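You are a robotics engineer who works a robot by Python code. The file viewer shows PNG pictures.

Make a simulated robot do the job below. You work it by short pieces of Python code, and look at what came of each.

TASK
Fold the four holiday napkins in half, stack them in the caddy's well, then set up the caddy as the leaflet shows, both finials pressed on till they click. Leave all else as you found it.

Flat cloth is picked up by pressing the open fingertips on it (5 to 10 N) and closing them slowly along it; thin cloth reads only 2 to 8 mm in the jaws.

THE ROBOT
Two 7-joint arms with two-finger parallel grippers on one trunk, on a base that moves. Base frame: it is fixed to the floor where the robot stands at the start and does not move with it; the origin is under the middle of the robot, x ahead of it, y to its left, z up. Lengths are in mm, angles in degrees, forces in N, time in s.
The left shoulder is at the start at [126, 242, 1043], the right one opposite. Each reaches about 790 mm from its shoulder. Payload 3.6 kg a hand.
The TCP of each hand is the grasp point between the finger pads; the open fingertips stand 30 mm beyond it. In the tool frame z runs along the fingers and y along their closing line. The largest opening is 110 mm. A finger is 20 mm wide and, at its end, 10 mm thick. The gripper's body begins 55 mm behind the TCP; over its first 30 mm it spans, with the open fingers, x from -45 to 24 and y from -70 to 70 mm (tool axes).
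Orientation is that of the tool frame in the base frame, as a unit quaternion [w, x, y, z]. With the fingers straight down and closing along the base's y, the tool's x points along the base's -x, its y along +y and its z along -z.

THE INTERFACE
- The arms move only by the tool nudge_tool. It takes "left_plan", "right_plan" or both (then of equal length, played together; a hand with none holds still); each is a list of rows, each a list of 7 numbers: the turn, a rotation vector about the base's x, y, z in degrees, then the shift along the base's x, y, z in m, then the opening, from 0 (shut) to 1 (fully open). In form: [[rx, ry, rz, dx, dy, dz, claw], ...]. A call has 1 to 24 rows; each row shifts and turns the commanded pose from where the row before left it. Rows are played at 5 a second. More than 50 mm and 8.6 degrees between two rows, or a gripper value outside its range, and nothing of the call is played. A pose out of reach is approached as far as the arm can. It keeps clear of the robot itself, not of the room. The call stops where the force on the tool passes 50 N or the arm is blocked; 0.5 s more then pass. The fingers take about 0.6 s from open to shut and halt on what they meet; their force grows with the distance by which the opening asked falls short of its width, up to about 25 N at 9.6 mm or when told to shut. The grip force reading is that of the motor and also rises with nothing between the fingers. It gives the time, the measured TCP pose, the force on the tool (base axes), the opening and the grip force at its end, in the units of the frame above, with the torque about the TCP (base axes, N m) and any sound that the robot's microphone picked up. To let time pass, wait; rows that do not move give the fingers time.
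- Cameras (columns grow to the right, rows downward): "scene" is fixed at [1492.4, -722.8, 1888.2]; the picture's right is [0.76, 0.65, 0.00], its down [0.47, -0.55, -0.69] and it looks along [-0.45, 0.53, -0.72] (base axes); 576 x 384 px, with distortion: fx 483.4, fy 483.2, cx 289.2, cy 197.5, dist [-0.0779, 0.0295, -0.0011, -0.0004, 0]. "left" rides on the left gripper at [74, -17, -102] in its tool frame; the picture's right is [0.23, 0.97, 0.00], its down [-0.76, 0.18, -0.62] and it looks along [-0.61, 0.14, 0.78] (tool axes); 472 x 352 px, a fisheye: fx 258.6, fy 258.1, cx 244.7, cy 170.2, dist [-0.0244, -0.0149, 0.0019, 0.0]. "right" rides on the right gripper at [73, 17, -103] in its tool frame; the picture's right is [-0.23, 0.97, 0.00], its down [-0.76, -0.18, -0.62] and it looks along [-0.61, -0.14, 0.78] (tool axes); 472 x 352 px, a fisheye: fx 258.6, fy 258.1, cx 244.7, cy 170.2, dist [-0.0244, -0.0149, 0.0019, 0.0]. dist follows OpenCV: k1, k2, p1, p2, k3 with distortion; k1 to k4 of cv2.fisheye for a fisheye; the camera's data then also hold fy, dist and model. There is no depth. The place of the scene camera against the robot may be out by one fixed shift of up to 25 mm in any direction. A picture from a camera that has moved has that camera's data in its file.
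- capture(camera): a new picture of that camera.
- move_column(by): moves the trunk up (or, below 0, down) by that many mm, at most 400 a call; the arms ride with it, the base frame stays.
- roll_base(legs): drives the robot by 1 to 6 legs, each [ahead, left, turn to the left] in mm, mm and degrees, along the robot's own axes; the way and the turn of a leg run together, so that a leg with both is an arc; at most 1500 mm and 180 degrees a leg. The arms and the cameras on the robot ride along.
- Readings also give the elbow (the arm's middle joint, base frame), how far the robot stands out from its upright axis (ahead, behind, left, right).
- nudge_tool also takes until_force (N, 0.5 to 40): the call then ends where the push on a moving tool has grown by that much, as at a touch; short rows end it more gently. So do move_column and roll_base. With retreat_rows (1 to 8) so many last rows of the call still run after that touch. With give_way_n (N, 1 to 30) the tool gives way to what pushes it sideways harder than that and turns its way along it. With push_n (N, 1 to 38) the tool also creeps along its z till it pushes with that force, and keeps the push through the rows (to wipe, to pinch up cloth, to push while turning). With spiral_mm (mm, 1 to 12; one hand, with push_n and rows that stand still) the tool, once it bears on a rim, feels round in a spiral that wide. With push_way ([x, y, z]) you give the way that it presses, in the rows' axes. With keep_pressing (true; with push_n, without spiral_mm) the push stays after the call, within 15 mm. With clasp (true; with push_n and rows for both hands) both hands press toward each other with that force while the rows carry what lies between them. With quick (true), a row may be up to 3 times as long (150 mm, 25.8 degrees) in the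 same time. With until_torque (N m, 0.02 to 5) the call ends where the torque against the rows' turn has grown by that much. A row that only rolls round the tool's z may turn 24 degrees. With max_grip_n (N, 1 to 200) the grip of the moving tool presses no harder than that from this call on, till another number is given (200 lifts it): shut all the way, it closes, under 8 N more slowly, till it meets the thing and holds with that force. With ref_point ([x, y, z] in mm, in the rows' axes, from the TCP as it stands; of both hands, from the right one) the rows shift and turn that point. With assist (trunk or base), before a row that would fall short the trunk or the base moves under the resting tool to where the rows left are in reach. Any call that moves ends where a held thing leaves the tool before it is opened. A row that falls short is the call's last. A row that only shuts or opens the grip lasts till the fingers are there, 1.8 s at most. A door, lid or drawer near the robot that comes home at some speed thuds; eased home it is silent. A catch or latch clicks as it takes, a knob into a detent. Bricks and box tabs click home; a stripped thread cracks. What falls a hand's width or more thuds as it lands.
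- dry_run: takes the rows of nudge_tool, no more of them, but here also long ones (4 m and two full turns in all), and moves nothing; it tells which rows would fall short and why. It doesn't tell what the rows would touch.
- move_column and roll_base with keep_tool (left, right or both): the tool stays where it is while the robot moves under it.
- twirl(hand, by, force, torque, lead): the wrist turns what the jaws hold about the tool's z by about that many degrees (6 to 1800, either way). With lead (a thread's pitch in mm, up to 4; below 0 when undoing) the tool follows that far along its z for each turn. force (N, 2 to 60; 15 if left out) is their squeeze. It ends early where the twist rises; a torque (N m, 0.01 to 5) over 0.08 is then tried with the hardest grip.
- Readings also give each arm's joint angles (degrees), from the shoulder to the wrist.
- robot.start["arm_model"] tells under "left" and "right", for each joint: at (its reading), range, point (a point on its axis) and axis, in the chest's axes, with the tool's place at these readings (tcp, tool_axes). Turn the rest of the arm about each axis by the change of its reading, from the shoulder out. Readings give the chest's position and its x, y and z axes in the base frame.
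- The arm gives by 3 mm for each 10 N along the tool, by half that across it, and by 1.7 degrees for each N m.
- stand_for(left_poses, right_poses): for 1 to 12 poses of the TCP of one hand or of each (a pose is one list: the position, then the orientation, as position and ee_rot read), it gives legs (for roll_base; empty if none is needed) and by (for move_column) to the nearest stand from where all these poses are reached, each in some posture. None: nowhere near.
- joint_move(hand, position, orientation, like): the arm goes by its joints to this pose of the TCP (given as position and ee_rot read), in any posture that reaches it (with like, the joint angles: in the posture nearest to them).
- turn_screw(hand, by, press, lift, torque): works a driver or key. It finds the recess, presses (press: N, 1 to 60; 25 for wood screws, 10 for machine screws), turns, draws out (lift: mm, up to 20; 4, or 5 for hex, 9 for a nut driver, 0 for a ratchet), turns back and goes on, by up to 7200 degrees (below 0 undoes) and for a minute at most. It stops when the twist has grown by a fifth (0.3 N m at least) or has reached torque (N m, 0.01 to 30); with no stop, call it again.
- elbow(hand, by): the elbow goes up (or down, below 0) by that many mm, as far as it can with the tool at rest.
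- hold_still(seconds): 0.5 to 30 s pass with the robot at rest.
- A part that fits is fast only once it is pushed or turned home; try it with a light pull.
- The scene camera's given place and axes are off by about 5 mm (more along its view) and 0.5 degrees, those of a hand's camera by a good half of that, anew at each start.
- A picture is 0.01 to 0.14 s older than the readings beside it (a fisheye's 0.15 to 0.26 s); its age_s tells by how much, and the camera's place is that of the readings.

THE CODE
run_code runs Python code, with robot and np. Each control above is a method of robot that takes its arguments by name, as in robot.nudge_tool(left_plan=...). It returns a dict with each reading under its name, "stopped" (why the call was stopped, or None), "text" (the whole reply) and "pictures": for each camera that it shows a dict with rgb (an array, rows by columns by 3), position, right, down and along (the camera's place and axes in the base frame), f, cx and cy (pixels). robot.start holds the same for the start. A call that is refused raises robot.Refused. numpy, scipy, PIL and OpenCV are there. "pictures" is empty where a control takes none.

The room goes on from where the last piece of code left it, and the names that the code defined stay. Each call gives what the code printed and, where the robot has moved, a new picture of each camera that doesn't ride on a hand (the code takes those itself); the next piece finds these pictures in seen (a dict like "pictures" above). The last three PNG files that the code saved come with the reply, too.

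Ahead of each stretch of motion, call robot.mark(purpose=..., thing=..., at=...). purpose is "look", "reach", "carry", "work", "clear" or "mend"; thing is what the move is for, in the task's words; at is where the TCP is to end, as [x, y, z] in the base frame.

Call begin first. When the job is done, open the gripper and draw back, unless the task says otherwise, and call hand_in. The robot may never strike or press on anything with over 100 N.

Request:
begin()

```text
The code runs in /workdir/runs/start0.
time: 0.0
left_position: [510.4, 218.8, 968.8]
left_ee_rot: [-0.003, 0.001, 1.0, -0.004]
left_ft_force: [0.0, 0.0, 0.0]
left_moment: [0.0, 0.0, 0.0]
left_opening: 110.0
left_gripper_force: 0.0
left_joint angles: [121.6, 47.8, -86.7, 107.4, 147.5, -124.5, 104.6]
left_elbow: [350.0, 453.0, 1102.0]
right_position: [365.4, -194.1, 1012.2]
right_ee_rot: [0.002, 0.004, 1.0, 0.0]
right_ft_force: [0.0, 0.0, 0.0]
right_moment: [0.0, 0.0, 0.0]
right_opening: 110.0
right_gripper_force: 0.1
right_joint angles: [122.8, 51.0, -69.5, 133.7, -109.2, 133.7, -140.2]
right_elbow: [333.0, -466.9, 1110.9]
trunk travel left (down, up): [-162.0, 601.0]
robot x, y, heading: [0.2, -1.5, 0.0]
stands out: [570.0, 270.0, 520.0, 540.0]
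chest position: [107.5, 0.1, 1048.7]
chest axes: [[0.9546, 0.0, -0.2979], [0.0, 1.0, 0.0], [0.2979, 0.0, 0.9546]]
at 0 s; pictures: scene
```

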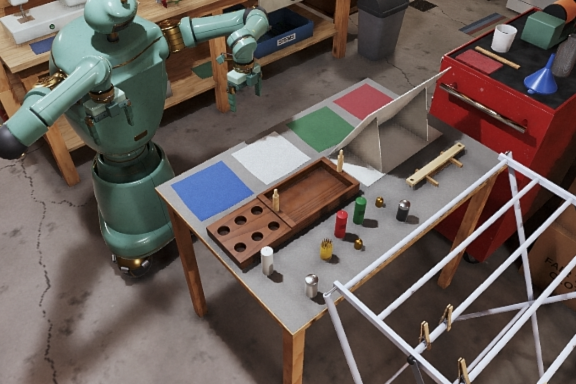

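```python
from PIL import Image
import json
print(robot.start.keys())
print(robot.start['arm_model'])
pics={}
for c in ['scene','left','right']:
    r=robot.capture(camera=c)
    p=r['pictures'][c]; pics[c]=p
    print(c,{k:v for k,v in p.items() if k!='rgb'})
    im=Image.fromarray(p['rgb']); 
    im.resize((im.width*3,im.height*3),Image.LANCZOS).save(f'{c}.png')
```

```text
dict_keys(['stopped', 'text', 'time', 'left_position', 'left_ee_rot', 'left_ft_force', 'left_moment', 'left_opening', 'left_gripper_force', 'left_joint angles', 'left_elbow', 'right_position', 'right_ee_rot', 'right_ft_force', 'right_moment', 'right_opening', 'right_gripper_force', 'right_joint angles', 'right_elbow', 'trunk travel left (down, up)', 'robot x, y, heading', 'stands out', 'chest position', 'chest axes', 'pictures', 'arm_model'])
{'left': {'at': [121.58, 47.84, -86.71, 107.4, 147.52, -124.48, 104.6], 'range': [[-66.0, 170.0], [-23.0, 147.0], [-147.0, 147.0], [2.0, 144.0], [-164.0, 164.0], [-164.0, 164.0], [-172.0, 172.0]], 'point': [[19.2, 173.7, 0.1], [19.2, 241.7, 0.1], [72.7, 311.1, 33.0], [215.1, 453.5, 122.6], [273.2, 388.9, 164.9], [351.9, 220.2, 226.0], [368.0, 219.8, 173.4]], 'axis': [[0.0, -1.0, 0.0], [-0.5242, 0.0, 0.8516], [-0.5716, -0.7413, -0.3518], [0.5596, -0.0385, -0.8279], [-0.4018, 0.8611, -0.3116], [-0.9468, 0.2231, 0.2321], [-0.2922, 0.0072, 0.9563]], 'slides': [False, False, False, False, False, False, False], 'tcp': [407.4, 218.9, 44.3], 'tool_axes': [[-0.9564, 0.0014, -0.2922], [0.0034, 1.0, -0.0065], [0.2922, -0.0072, -0.9563]]}, 'right': {'at': [122.82, 50.99, -69.5, 133.67, -109.15, 133.68, -140.24], 'range': [[-66.0, 170.0], [-23.0, 147.0], [-147.0, 147.0], [2.0, 144.0], [-164.0, 164.0], [-164.0, 164.0], [-172.0, 172.0]], 'point': [[19.2, -173.7, 0.1], [19.2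, -241.7, 0.1], [68.7, -314.4, 32.1], [196.5, -467.0, 126.7], [210.6, -382.7, 172.0], [198.8, -194.1, 223.4], [215.4, -194.1, 171.0]], 'axis': [[0.0, -1.0, 0.0], [0.5425, 0.0, -0.84], [0.5288, -0.7771, 0.3415], [-0.7367, -0.2204, 0.6393], [-0.0602, 0.963, 0.2626], [-0.3718, 0.671, -0.6415], [0.3014, 0.0009, -0.9535]], 'slides': [False, False, False, False, False, False, False], 'tcp': [256.1, -194.0, 42.3], 'tool_axes': [[-0.9535, 0.0089, -0.3014], [0.0083, 1.0, 0.0035], [0.3014, 0.0009, -0.9535]]}}
scene {'position': array([1492.4, -722.8, 1888.2]), 'right': array([0.7604, 0.6495, 0.    ]), 'down': array([ 0.4684, -0.5483, -0.6928]), 'along': array([-0.45  ,  0.5268, -0.7211]), 'f': 483.4, 'cx': 289.2, 'cy': 197.5, 'fy': 483.2, 'dist': array([-0.0779,  0.0295, -0.0011, -0.0004,  0.    ]), 'model': 'radial', 'age_s': 0.094}
left {'position': array([ 438. ,  202.7, 1070.6]), 'right': array([-0.2266,  0.9739, -0.0056]), 'down': array([0.7659, 0.1818, 0.6167]), 'along': array([ 0.6017,  0.1355, -0.7872]), 'f': 258.6, 'cx': 244.7, 'cy': 170.2, 'fy': 258.1, 'dist': array([-0.0244, -0.0149,  0.0019,  0.    ]), 'model': 'fisheye', 'age_s': 0.22}
right {'position': array([ 291.8, -176.5, 1114.8]), 'right': array([0.2352, 0.972 , 0.0013]), 'down': array([ 0.7582, -0.1843,  0.6254]), 'along': array([ 0.6081, -0.1461, -0.7803]), 'f': 258.6, 'cx': 244.7, 'cy': 170.2, 'fy': 258.1, 'dist': array([-0.0244, -0.0149,  0.0019,  0.    ]), 'model': 'fisheye', 'age_s': 0.19}
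at 0 s; pictures: scene.png, left.png, right.png
```

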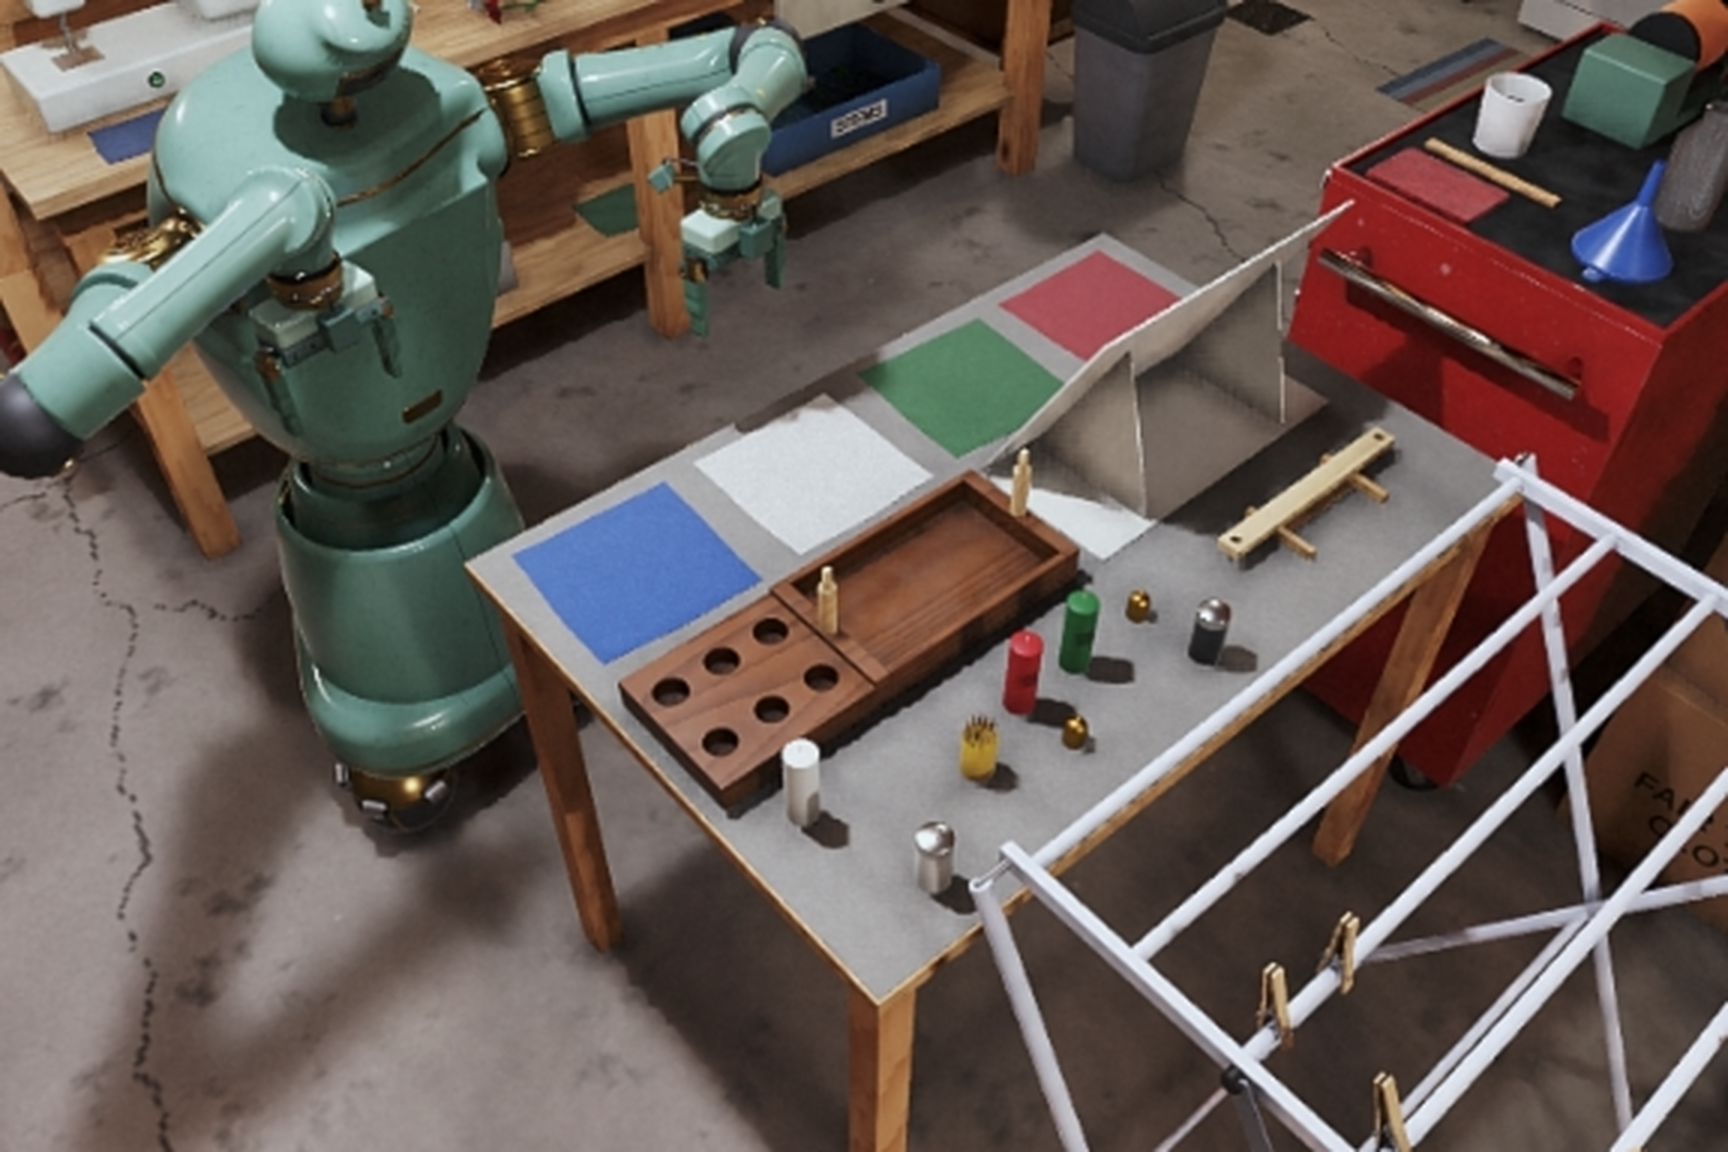

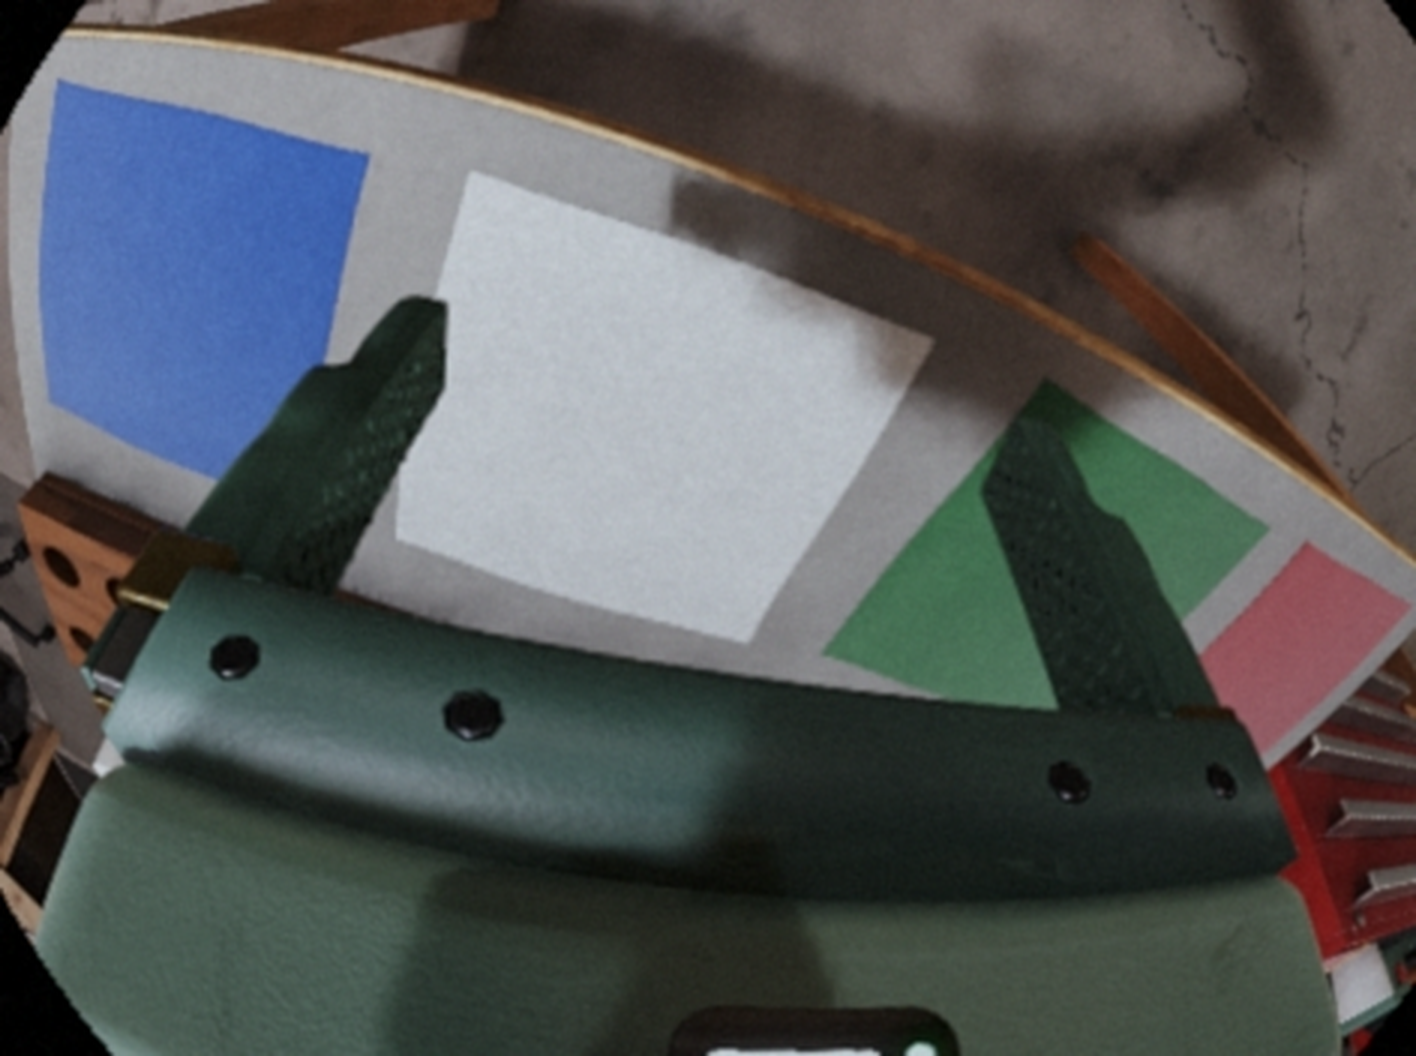

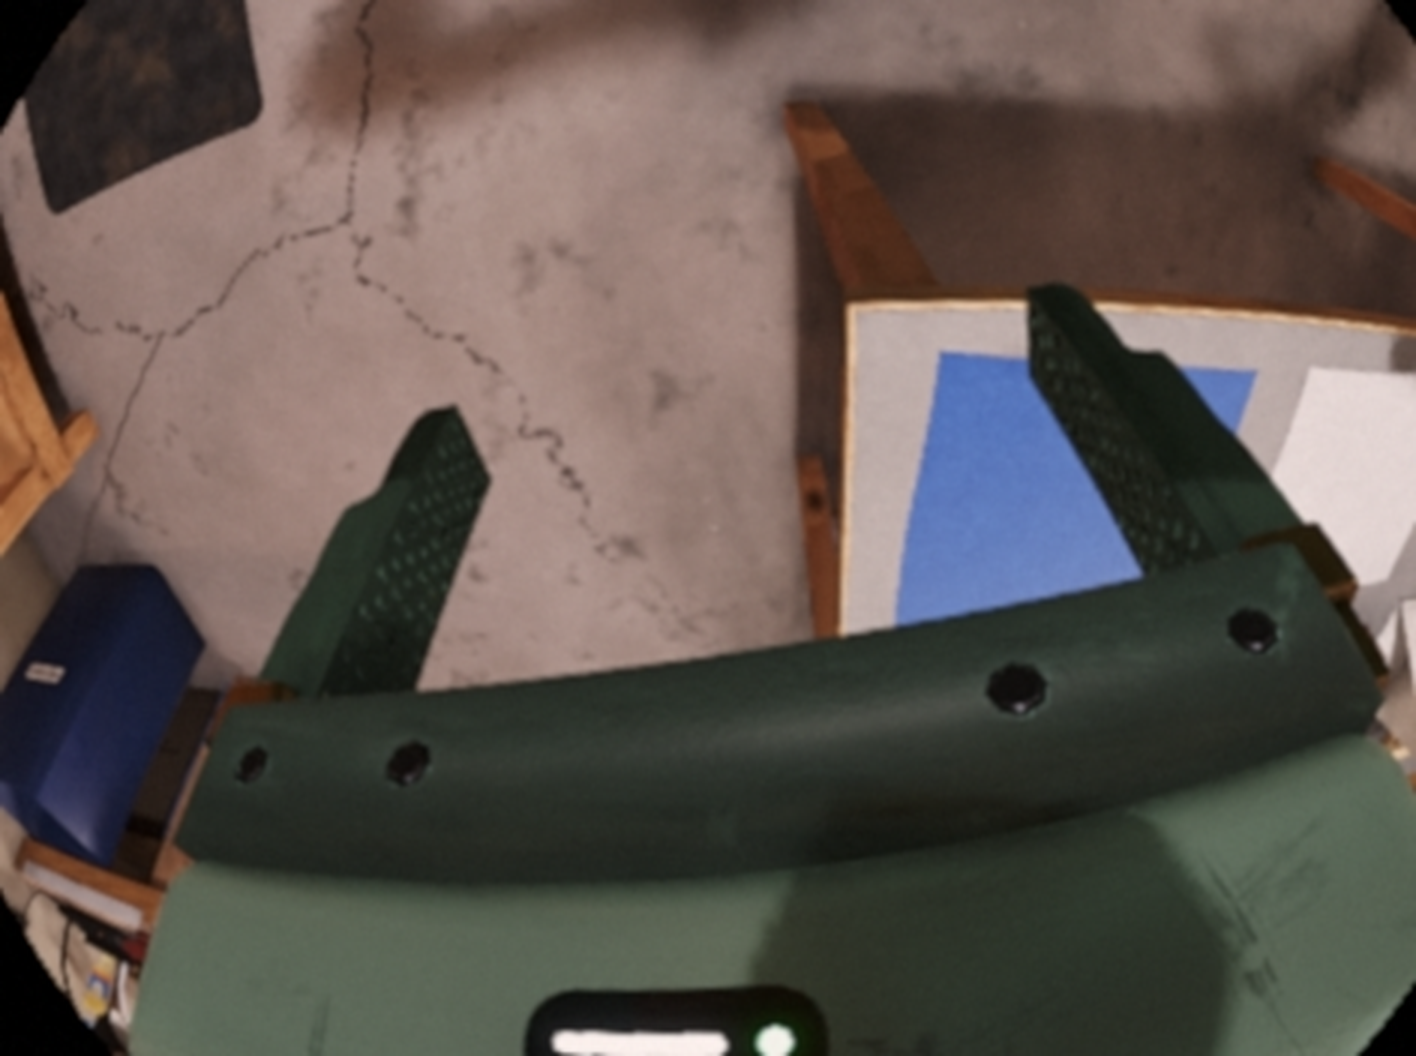

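```python
import cv2
from scipy.spatial.transform import Rotation as Rot
def Kmat(p): return np.array([[p['f'],0,p['cx']],[0,p['fy'],p['cy']],[0,0,1.]])
def Rcam(p): return np.array([p['right'],p['down'],p['along']],float)
def ray(p,u,v):
    pt=np.array([[[u,v]]],float)
    if p['model']=='fisheye':
        x=(u-p['cx'])/p['f']; y=(v-p['cy'])/p['fy']; td=np.hypot(x,y); k=p['dist']; t=td
        for _ in range(30):
            t=td/(1+k[0]*t**2+k[1]*t**4+k[2]*t**6+k[3]*t**8)
        d=np.array([np.sin(t)*x/max(td,1e-9),np.sin(t)*y/max(td,1e-9),np.cos(t)])
    else:
        n=cv2.undistortPoints(pt,Kmat(p),np.array(p['dist']))[0,0]
        d=np.array([n[0],n[1],1]); d/=np.linalg.norm(d)
    return np.array(p['position'],float),Rcam(p).T@d
def proj(p,X):
    X=np.asarray(X,float); sh=X.shape[:-1]
    c=(X.reshape(-1,3)-p['position'])@Rcam(p).T
    k=p['dist']
    if p['model']=='fisheye':
        r=np.hypot(c[:,0],c[:,1]); t=np.arctan2(r,c[:,2]); td=t*(1+k[0]*t**2+k[1]*t**4+k[2]*t**6+k[3]*t**8)
        x=td*c[:,0]/np.maximum(r,1e-9); y=td*c[:,1]/np.maximum(r,1e-9)
    else:
        a=c[:,0]/c[:,2]; b=c[:,1]/c[:,2]; r2=a*a+b*b; f=1+k[0]*r2+k[1]*r2**2+k[4]*r2**3
        x=a*f+2*k[2]*a*b+k[3]*(r2+2*a*a); y=b*f+k[2]*(r2+2*b*b)+2*k[3]*a*b
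    return np.stack([p['f']*x+p['cx'],p['fy']*y+p['cy']],-1).reshape(sh+(2,))
def onz(p,u,v,z):
    o,d=ray(p,u,v); return o+d*(z-o[2])/d[2]
def tri(*obs):
    A=np.zeros((3,3)); b=np.zeros(3); rs=[]
    for p,u,v in obs:
        o,d=ray(p,u,v); M=np.eye(3)-np.outer(d,d); A+=M; b+=M@o; rs.append((o,M))
    X=np.linalg.solve(A,b)
    return X,[round(float(np.linalg.norm(M@(X-o))),1) for o,M in rs]
def s3(u,v,s=3): return ((u+.5)/s-.5,(v+.5)/s-.5)
np.set_printoptions(precision=1,suppress=True)
S,L,R=pics['scene'],pics['left'],pics['right']
pairs={'blue00':((513,553),(58,79),(940,352)),'blue01':((665,482),(370,155),(1257,371)),'blue10':((603,663),(50,401),None),
'white00':((694,463),(471,171),(1308,368)),'white01':((826,394),(934,340),None),'white10':((799,554),(397,538),None),'white11':((934,476),(749,643),None),
'green00':((859,374),(1046,377),None),'green01':((978,318),(1270,527),None),'green10':((957,457),(822,655),None),'red00':((1000,304),(1308,541),None),'red01':((1099,250),(1412,605),None)}
for k,(a,b,c) in pairs.items():
    print(k,tri((S,*s3(*a)),(L,*s3(*b))), tri((L,*s3(*b)),(R,*s3(*c))) if c else '')
```

```text
blue00 (array([ 473.1, -122.6,  786.9]), [1.3, 1.3]) (array([ 473.7, -119.1,  788.8]), [0.1, 0.1])
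blue01 (array([514.2,  69.3, 783.7]), [3.2, 3.2]) (array([516.6,  72.7, 787. ]), [1.1, 1.1])
blue10 (array([ 666.3, -165.1,  786.7]), [2.2, 2.2]) 
white00 (array([516.4, 113.8, 784.6]), [3.4, 3.4]) (array([520.4, 115.8, 785.5]), [1.9, 1.9])
white01 (array([547.2, 307.6, 786.8]), [3.0, 3.0]) 
white10 (array([710.2,  82.4, 785.8]), [3.9, 3.9]) 
white11 (array([740. , 276.9, 785.7]), [3.1, 3.1]) 
green00 (array([550.5, 364.2, 785.6]), [2.4, 2.4]) 
green01 (array([592.9, 548.6, 789.2]), [1.3, 1.3]) 
green10 (array([740.1, 318.7, 786.8]), [2.6, 2.6]) 
red00 (array([595.4, 592.2, 788.4]), [0.7, 0.7]) 
red01 (array([622.9, 781.3, 788.3]), [1.0, 1.0])
at 0 s; pictures: none, as the robot has not moved
```

```python
from PIL import ImageDraw
def ortho(p,z,x0,x1,y0,y1,s=1.5,grid=50,name=None):
    xs=np.arange(x1,x0,-1/s); ys=np.arange(y1,y0,-1/s)
    X,Y=np.meshgrid(xs,ys,indexing='ij')
    uv=proj(p,np.stack([X,Y,np.full_like(X,z)],-1)).astype(np.float32)
    im=cv2.remap(p['rgb'],uv[...,0],uv[...,1],cv2.INTER_CUBIC)
    im=Image.fromarray(im); d=ImageDraw.Draw(im,'RGBA')
    if grid:
        for x in np.arange(np.ceil(x0/grid)*grid,x1,grid):
            d.line([(0,(x1-x)*s),(im.width,(x1-x)*s)],fill=(255,255,0,60)); d.text((2,(x1-x)*s),str(int(x)),fill=(255,255,0,255))
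        for y in np.arange(np.ceil(y0/grid)*grid,y1,grid):
            d.line([((y1-y)*s,0),((y1-y)*s,im.height)],fill=(255,255,0,60)); d.text(((y1-y)*s+2,2),str(int(y)),fill=(255,255,0,255))
    if name: im.save(name)
    return im
def crop(p,u0,v0,u1,v1,s,name):
    im=Image.fromarray(p['rgb']).crop((u0,v0,u1,v1)); im=im.resize((im.width*s,im.height*s),Image.BICUBIC); im.save(name); return im
def avg(cam,n=6):
    ps=[robot.capture(camera=cam)['pictures'][cam] for _ in range(n)]
    p=dict(ps[-1]); p['rgb']=np.mean([q['rgb'].astype(float) for q in ps],0).round().astype(np.uint8); return p
S0=avg('scene',8); L0=avg('left',4); R0=avg('right',4)
ortho(S0,786,380,1200,-350,900,1.3,name='a.png')
crop(S0,195,140,375,310,8,'b.png')
crop(S0,320,60,490,235,8,'c.png')
```

```text
at 0 s; pictures: a.png, b.png, c.png
```

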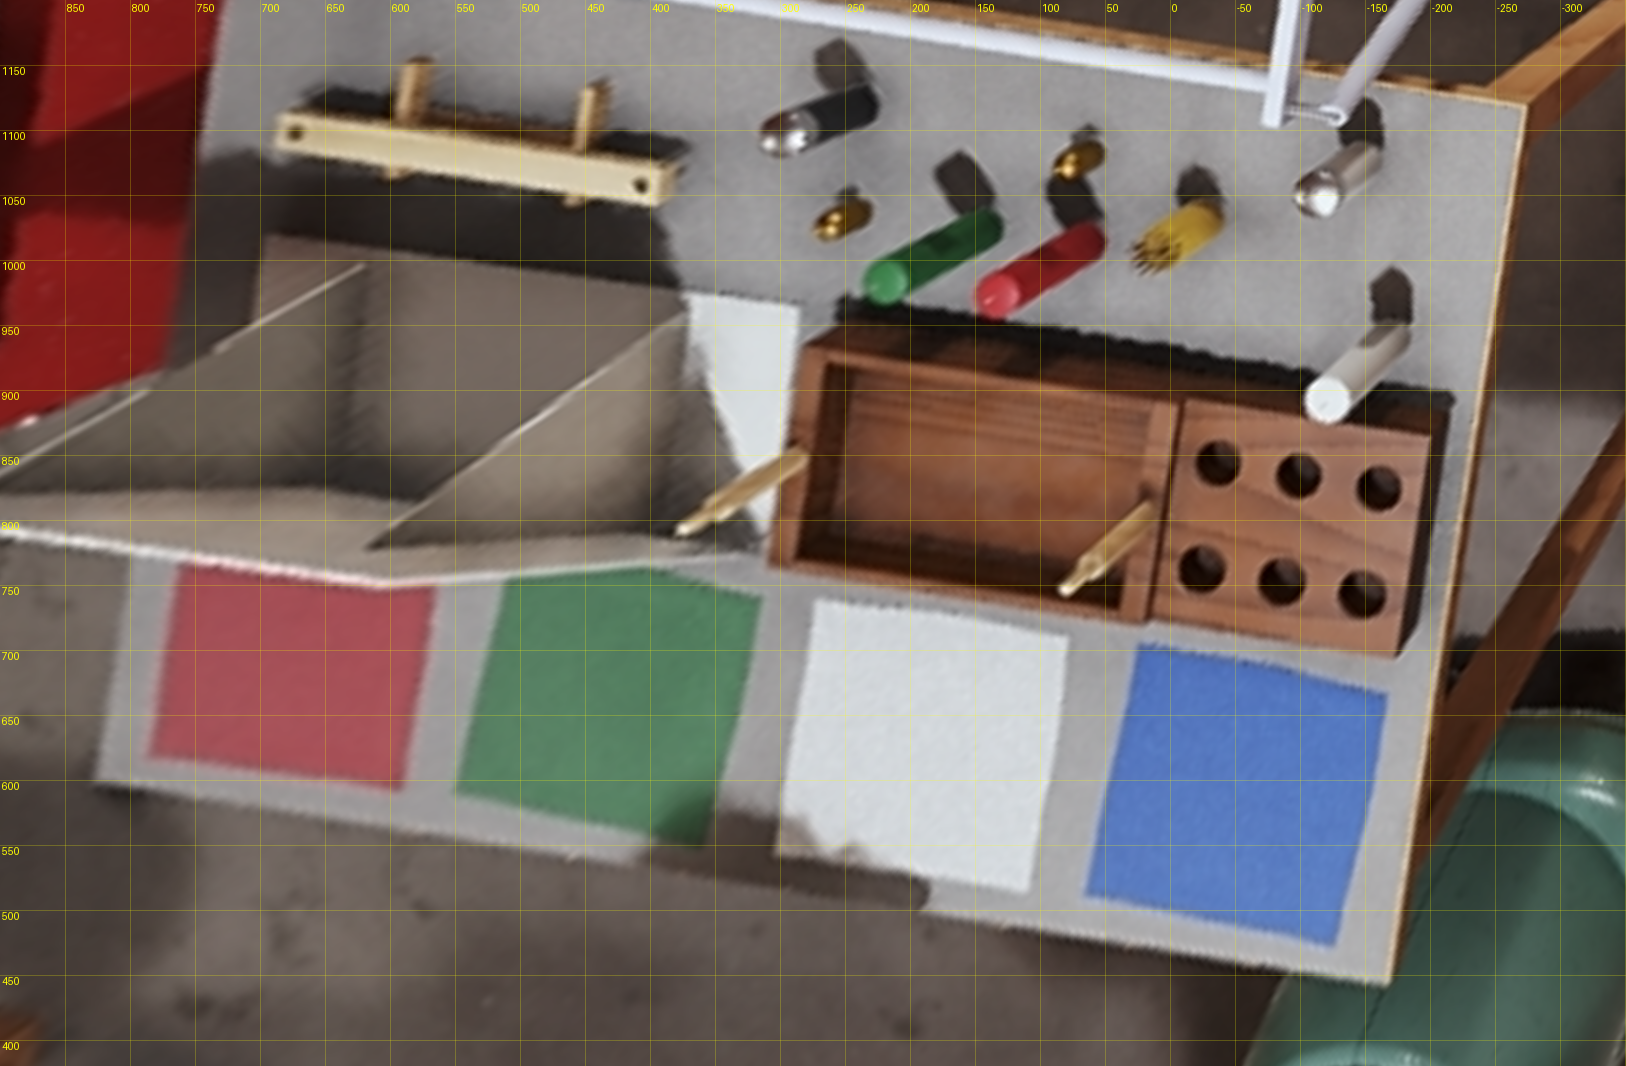

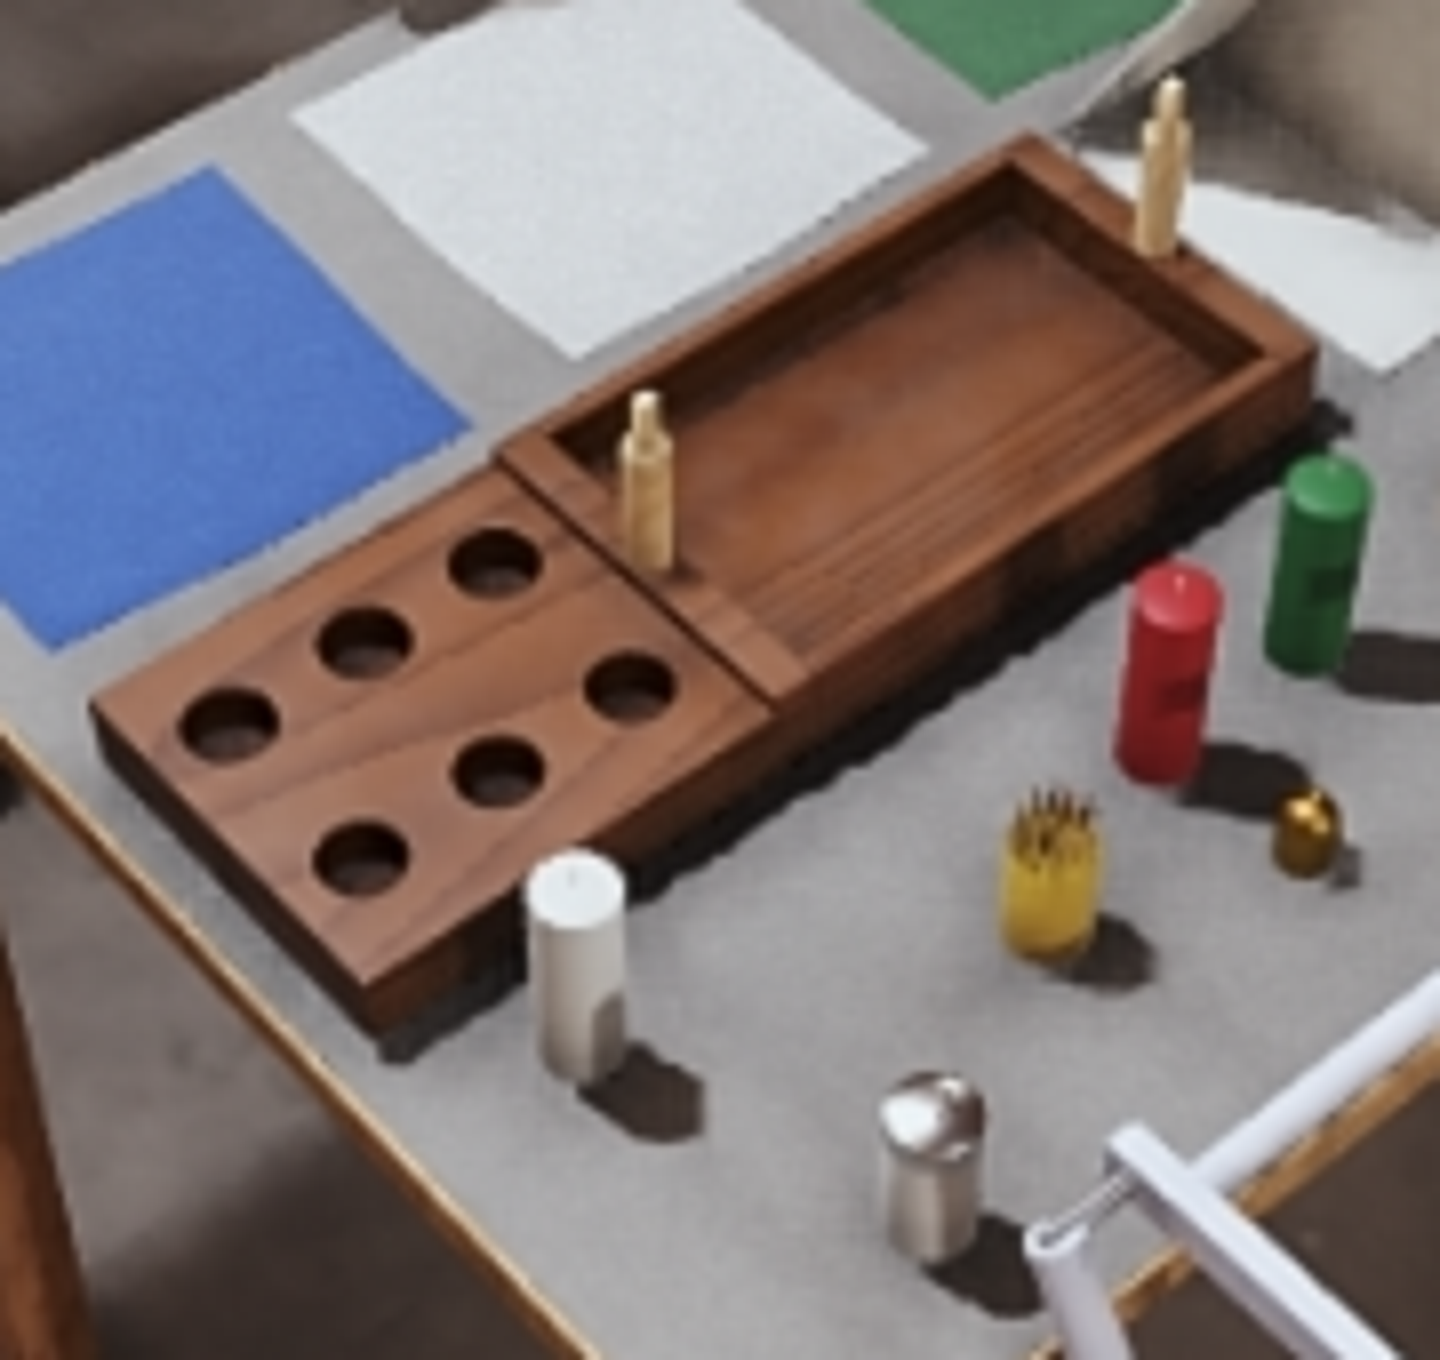

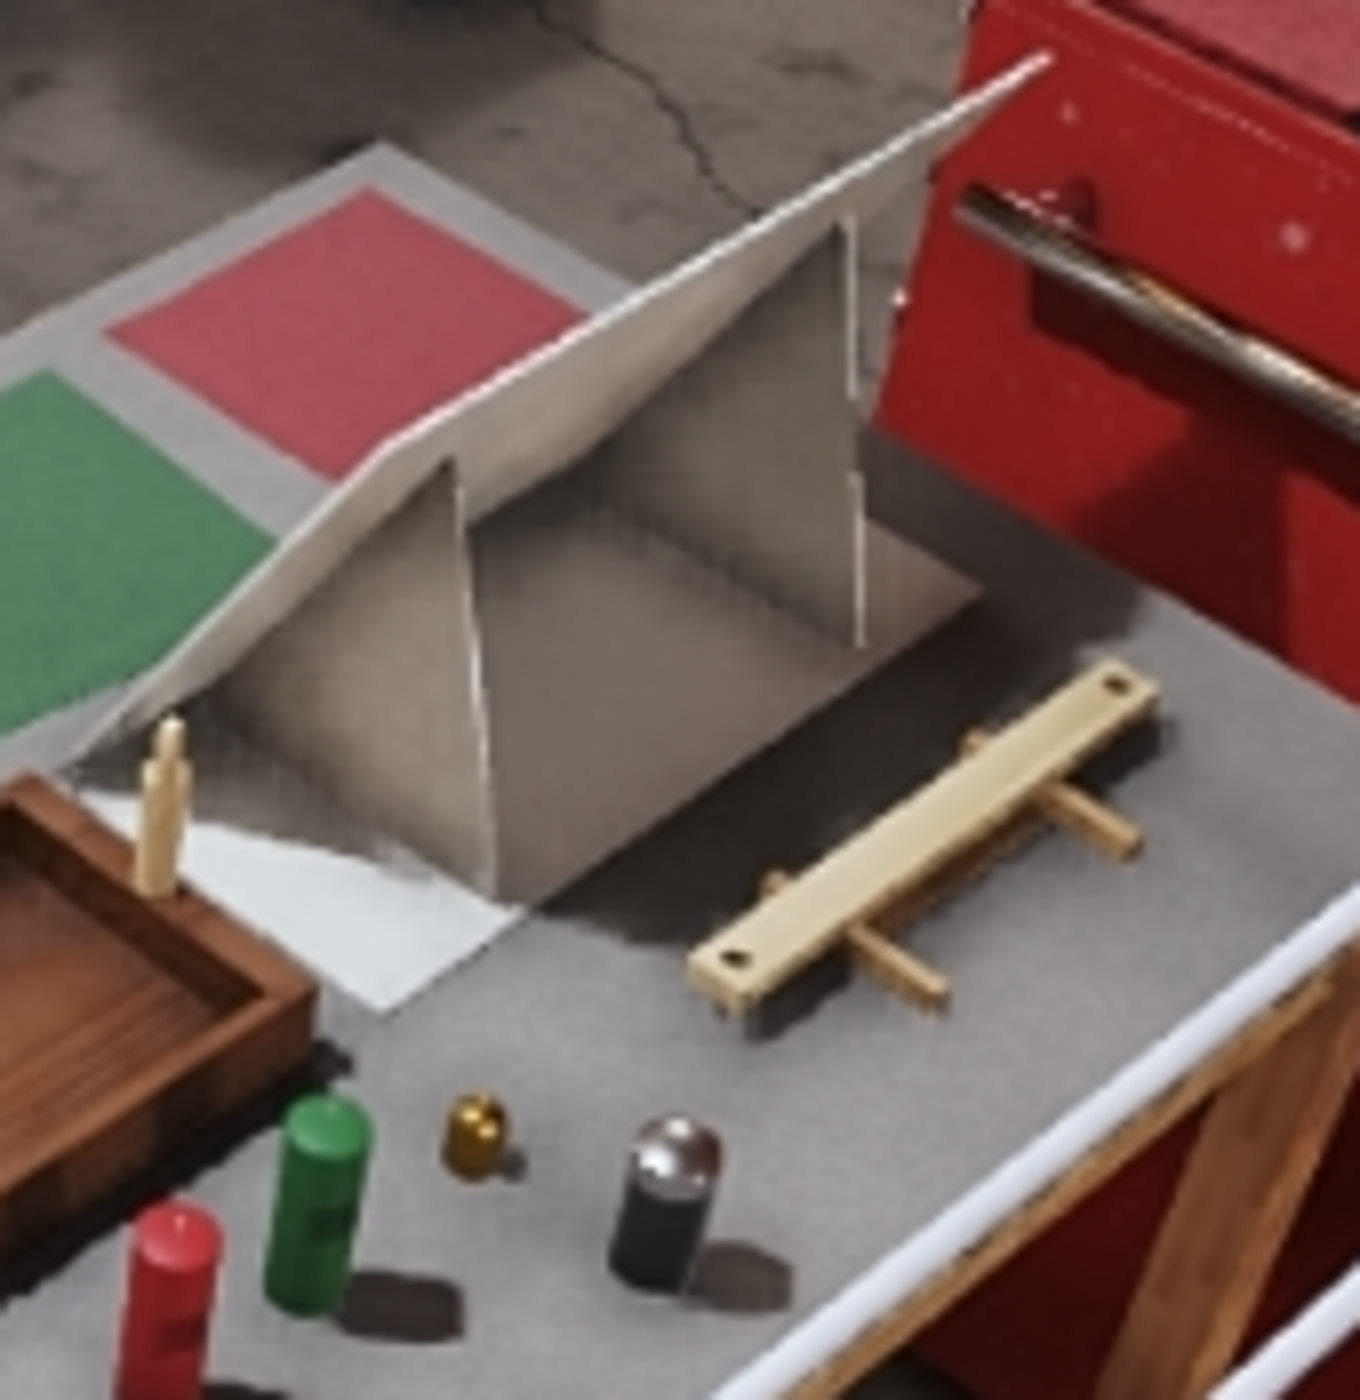

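```python
def onplane(p,u,v,P0,n):
    o,d=ray(p,u,v); n=np.array(n,float); return o+d*((np.array(P0)-o)@n)/(d@n)
def cc(u,v,u0,v0,s): return (u0+(u+.5)/s-.5, v0+(v+.5)/s-.5)
b0=onz(S0,*cc(65,765,320,60,8),786); b1=onz(S0,*cc(385,1012,320,60,8),786); b2=onz(S0,*cc(982,595,320,60,8),786)
print(b0,b1,b2)
ey=(b2-b1)/np.linalg.norm(b2-b1)
t0=onplane(S0,*cc(385,445,320,60,8),b1,ey); t1=onplane(S0,*cc(1048,55,320,60,8),b2,ey)
print(t0,t1,np.linalg.norm(b2-b1))
def q2R(q): return Rot.from_quat([q[1],q[2],q[3],q[0]])
def R2q(R):
    q=R.as_quat(); return [q[3],q[0],q[1],q[2]]
DOWN=Rot.from_matrix(np.array([[-1,0,0],[0,1,0],[0,0,-1.]]))
def ori(yaw=0,pitch=0,roll=0):
    # pitch>0: fingers lean toward the hand's own forward (base +x at yaw 0); roll>0: toward its left
    return Rot.from_euler('z',yaw,degrees=True)*Rot.from_euler('y',-pitch,degrees=True)*Rot.from_euler('x',roll,degrees=True)*DOWN
st=dict(robot.start)
def upd(r):
    global st
    for k,v in r.items():
        if k not in('pictures',): st[k]=v
    return r
def pose(h): return np.array(st[h+'_position'],float), q2R(st[h+'_ee_rot'])
CAMT={}
for h,p in (('left',L0),('right',R0)):
    P,Rr=pose(h); CAMT[h]=(Rr.inv().apply(p['position']-P), Rr.inv().apply(Rcam(p)))
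def vcam(h,P,Rr):
    p=dict(L0); p['position']=np.array(P)+Rr.apply(CAMT[h][0]); ax=Rr.apply(CAMT[h][1]); p['right'],p['down'],p['along']=ax; return p
cor=np.array([b0,b0+(b2-b1),t1,t0])
for P,o in (([720,500,1020],(-5,40,0)),([700,470,1020],(0,42,0)),([700,500,1020],(-8,45,0)),([690,480,1000],(-5,50,0))):
    print(P,o,proj(vcam('left',P,ori(*o)),cor).round().tolist())
print(robot.start['text'])
```

```text
[774. 323. 786.] [964.7 286.8 786. ] [1021.1  690.9  786. ]
[ 924.9  292.4 1046. ] [ 984.2  696.1 1048.8] 408.04297867930916
[720, 500, 1020] (-5, 40, 0) [[128.0, -29.0], [410.0, 56.0], [346.0, 236.0], [83.0, 190.0]]
[700, 470, 1020] (0, 42, 0) [[146.0, -33.0], [407.0, 68.0], [338.0, 230.0], [91.0, 186.0]]
[700, 500, 1020] (-8, 45, 0) [[136.0, -28.0], [417.0, 50.0], [351.0, 223.0], [102.0, 180.0]]
[690, 480, 1000] (-5, 50, 0) [[141.0, -33.0], [424.0, 60.0], [348.0, 220.0], [107.0, 180.0]]
time: 0.0
left_position: [510.4, 218.8, 968.8]
left_ee_rot: [-0.003, 0.001, 1.0, -0.004]
left_ft_force: [0.0, 0.0, 0.0]
left_moment: [0.0, 0.0, 0.0]
left_opening: 110.0
left_gripper_force: 0.0
left_joint angles: [121.6, 47.8, -86.7, 107.4, 147.5, -124.5, 104.6]
left_elbow: [350.0, 453.0, 1102.0]
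right_position: [365.4, -194.1, 1012.2]
right_ee_rot: [0.002, 0.004, 1.0, 0.0]
right_ft_force: [0.0, 0.0, 0.0]
right_moment: [0.0, 0.0, 0.0]
right_opening: 110.0
right_gripper_force: 0.1
right_joint angles: [122.8, 51.0, -69.5, 133.7, -109.2, 133.7, -140.2]
right_elbow: [333.0, -466.9, 1110.9]
trunk travel left (down, up): [-162.0, 601.0]
robot x, y, heading: [0.2, -1.5, 0.0]
stands out: [570.0, 270.0, 520.0, 540.0]
chest position: [107.5, 0.1, 1048.7]
chest axes: [[0.9546, 0.0, -0.2979], [0.0, 1.0, 0.0], [0.2979, 0.0, 0.9546]]
at 0 s; pictures: none, as the robot has not moved
```

```python
from scipy.interpolate import PchipInterpolator, CubicSpline
CMD={}
GRIP={'left':1.0,'right':1.0}
def sync(h=None):
    for k in ([h] if h else ['left','right']): CMD[k]=pose(k)
sync()
def sample_path(h,wps,n=None,v=42.,w=7.5,ease=True,start=None):
    """wps: list of (pos,Rot or None,claw or None). returns dense function of the path"""
    P0,R0_=start or CMD[h]; Ps=[np.array(P0,float)]; Rs=[R0_]; Gs=[GRIP[h]]
    for wp in wps:
        Ps.append(np.array(wp[0],float)); Rs.append(wp[1] if len(wp)>1 and wp[1] is not None else Rs[-1]); Gs.append(wp[2] if len(wp)>2 and wp[2] is not None else Gs[-1])
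    seg=[max(np.linalg.norm(Ps[i+1]-Ps[i])/v,np.degrees((Rs[i+1]*Rs[i].inv()).magnitude())/w,1e-3) for i in range(len(wps))]
    return Ps,Rs,Gs,seg
def mkrows(Ps,Rs,Gs,seg,n,ease=True):
    T=np.r_[0,np.cumsum(seg)]; T=T/T[-1]
    fp=PchipInterpolator(T,np.array(Ps))
    from scipy.spatial.transform import Slerp
    fr=Slerp(T,Rot.concatenate(Rs))
    wts=np.ones(n)
    if ease and n>=4: wts[0]=.55; wts[-1]=.4; wts[-2]=.8
    ts=np.clip(np.r_[0,np.cumsum(wts)]/wts.sum(),0,1)
    P=fp(ts); Rr=fr(ts); G=np.interp(ts,T,Gs)
    return [list((Rr[i+1]*Rr[i].inv()).as_rotvec(degrees=True))+list((P[i+1]-P[i])/1000)+[float(np.clip(G[i+1],0,1))] for i in range(n)]
def plan(left=None,right=None,v=42.,w=7.5,n=None,ease=True):
    d={h:sample_path(h,x,v=v,w=w) for h,x in (('left',left),('right',right)) if x}
    if len(d)==2 and len(left)==len(right):
        seg=np.maximum(d['left'][3],d['right'][3]); d={h:x[:3]+(seg,) for h,x in d.items()}
    tot=max(sum(x[3]) for x in d.values())
    N=n or max(1,int(np.ceil(tot+(1.25 if ease and tot>2.7 else 0))))
    while True:
        rows={h:mkrows(*x,N,ease) for h,x in d.items()}
        if all(np.linalg.norm(r[:3])<8.5 and np.linalg.norm(r[3:6])<.0495 for rr in rows.values() for r in rr): break
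        N+=1
    return rows
def brief(r):
    s=f"t={r['time']} stopped={r['stopped']}"
    for h in('left','right'):
        s+=f"\n {h}: P={r[h+'_position']} F={r[h+'_ft_force']} M={r[h+'_moment']} open={r[h+'_opening']} gf={r[h+'_gripper_force']}"
    print(s)
    known=('time','left_','right_','trunk travel','robot x','stands out','chest ')
    for l in r['text'].split('\n'):
        if l.strip() and not l.startswith(known): print('  >',l)
def play(rows,quiet=False,**kw):
    N=len(next(iter(rows.values()))); i=0
    k=int(np.ceil(N/24)); step=int(np.ceil(N/k))
    while i<N:
        ch={h:[[float(x) for x in r] for r in rr[i:i+step]] for h,rr in rows.items()}
        r=upd(robot.nudge_tool(**{h+'_plan':x for h,x in ch.items()},**kw))
        for h,rr in ch.items():
            P,Rr=CMD[h]
            for q in rr: P=P+np.array(q[3:6])*1000; Rr=Rot.from_rotvec(q[:3],degrees=True)*Rr
            CMD[h]=(P,Rr); GRIP[h]=rr[-1][6]
            if r['stopped'] or kw.get('push_n') or kw.get('give_way_n') or np.linalg.norm(P-pose(h)[0])>4: sync(h)
        i+=step
        if r['stopped']: break
    if not quiet: brief(r)
    return r
def go(left=None,right=None,v=42.,w=7.5,n=None,ease=True,quiet=False,**kw):
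    return play(plan(left,right,v,w,n,ease),quiet,**kw)
def dry(left=None,right=None,**kw):
    rows=plan(left,right,**kw)
    r=robot.dry_run(**{h+'_plan':[[float(x) for x in q] for q in rr[:24]] for h,rr in rows.items()}); print(len(next(iter(rows.values()))),'rows:',r['text'])
def shot(cam,name=None,s=3,n=3):
    p=avg(cam,n)
    if name:
        im=Image.fromarray(p['rgb']); im.resize((im.width*s,im.height*s),Image.BICUBIC).save(name)
    return p
for P,o in (([680,500,1020],(-5,32,0)),([670,500,1030],(-5,32,0)),([660,480,1020],(-5,35,0)),([650,470,1000],(-5,40,0))):
    print(P,o,proj(vcam('left',P,ori(*o)),cor).round().tolist())
dry(left=[([660,490,1020],ori(-5,35))])
```

```text
[680, 500, 1020] (-5, 32, 0) [[132.0, 14.0], [387.0, 86.0], [334.0, 257.0], [90.0, 216.0]]
[670, 500, 1030] (-5, 32, 0) [[136.0, 15.0], [384.0, 85.0], [332.0, 252.0], [94.0, 211.0]]
[660, 480, 1020] (-5, 35, 0) [[148.0, 15.0], [394.0, 89.0], [339.0, 249.0], [107.0, 212.0]]
[650, 470, 1000] (-5, 40, 0) [[152.0, 15.0], [402.0, 92.0], [341.0, 246.0], [116.0, 211.0]]
9 rows: every row is in reach
at 0 s; pictures: scene
```

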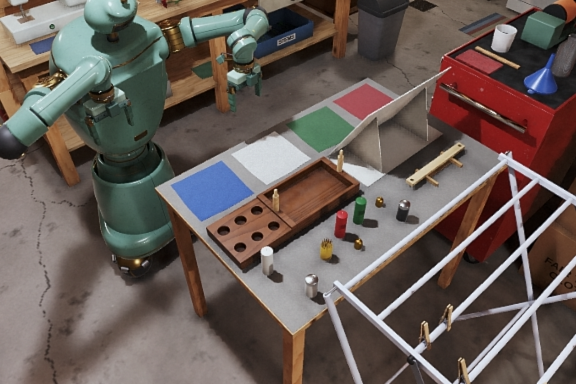

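```python
robot.mark(purpose='look',thing='leaflet',at=[655,490,1020])
go(left=[([655,490,1020],ori(-5,38))])
L1=shot('left','a.png',3,8)
def rect(p,c00,c10,c01,W,H,s,name):
    a,b=np.meshgrid(np.linspace(0,1,int(W*s)),np.linspace(0,1,int(H*s)))
    X=c00+a[...,None]*(c10-c00)+b[...,None]*(c01-c00)
    uv=proj(p,X).astype(np.float32)
    Image.fromarray(cv2.remap(p['rgb'],uv[...,0],uv[...,1],cv2.INTER_CUBIC)).save(name)
rect(L1,t1,t0,b0+(b2-b1),408,300,3.5,'b.png')
```

```text
t=2.5 stopped=None
 left: P=[655.3, 490.2, 1020.7] F=[-1.5, 0.1, 0.4] M=[-0.01, -0.12, -0.01] open=110.0 gf=0.0
 right: P=[365.4, -194.2, 1012.1] F=[-0.3, 0.1, -0.2] M=[-0.02, -0.03, -0.01] open=110.0 gf=0.0
  > left joints allow a turn about the tool's z of: [200.0, -140.0]
at 2 s; pictures: scene, a.png, b.png
```

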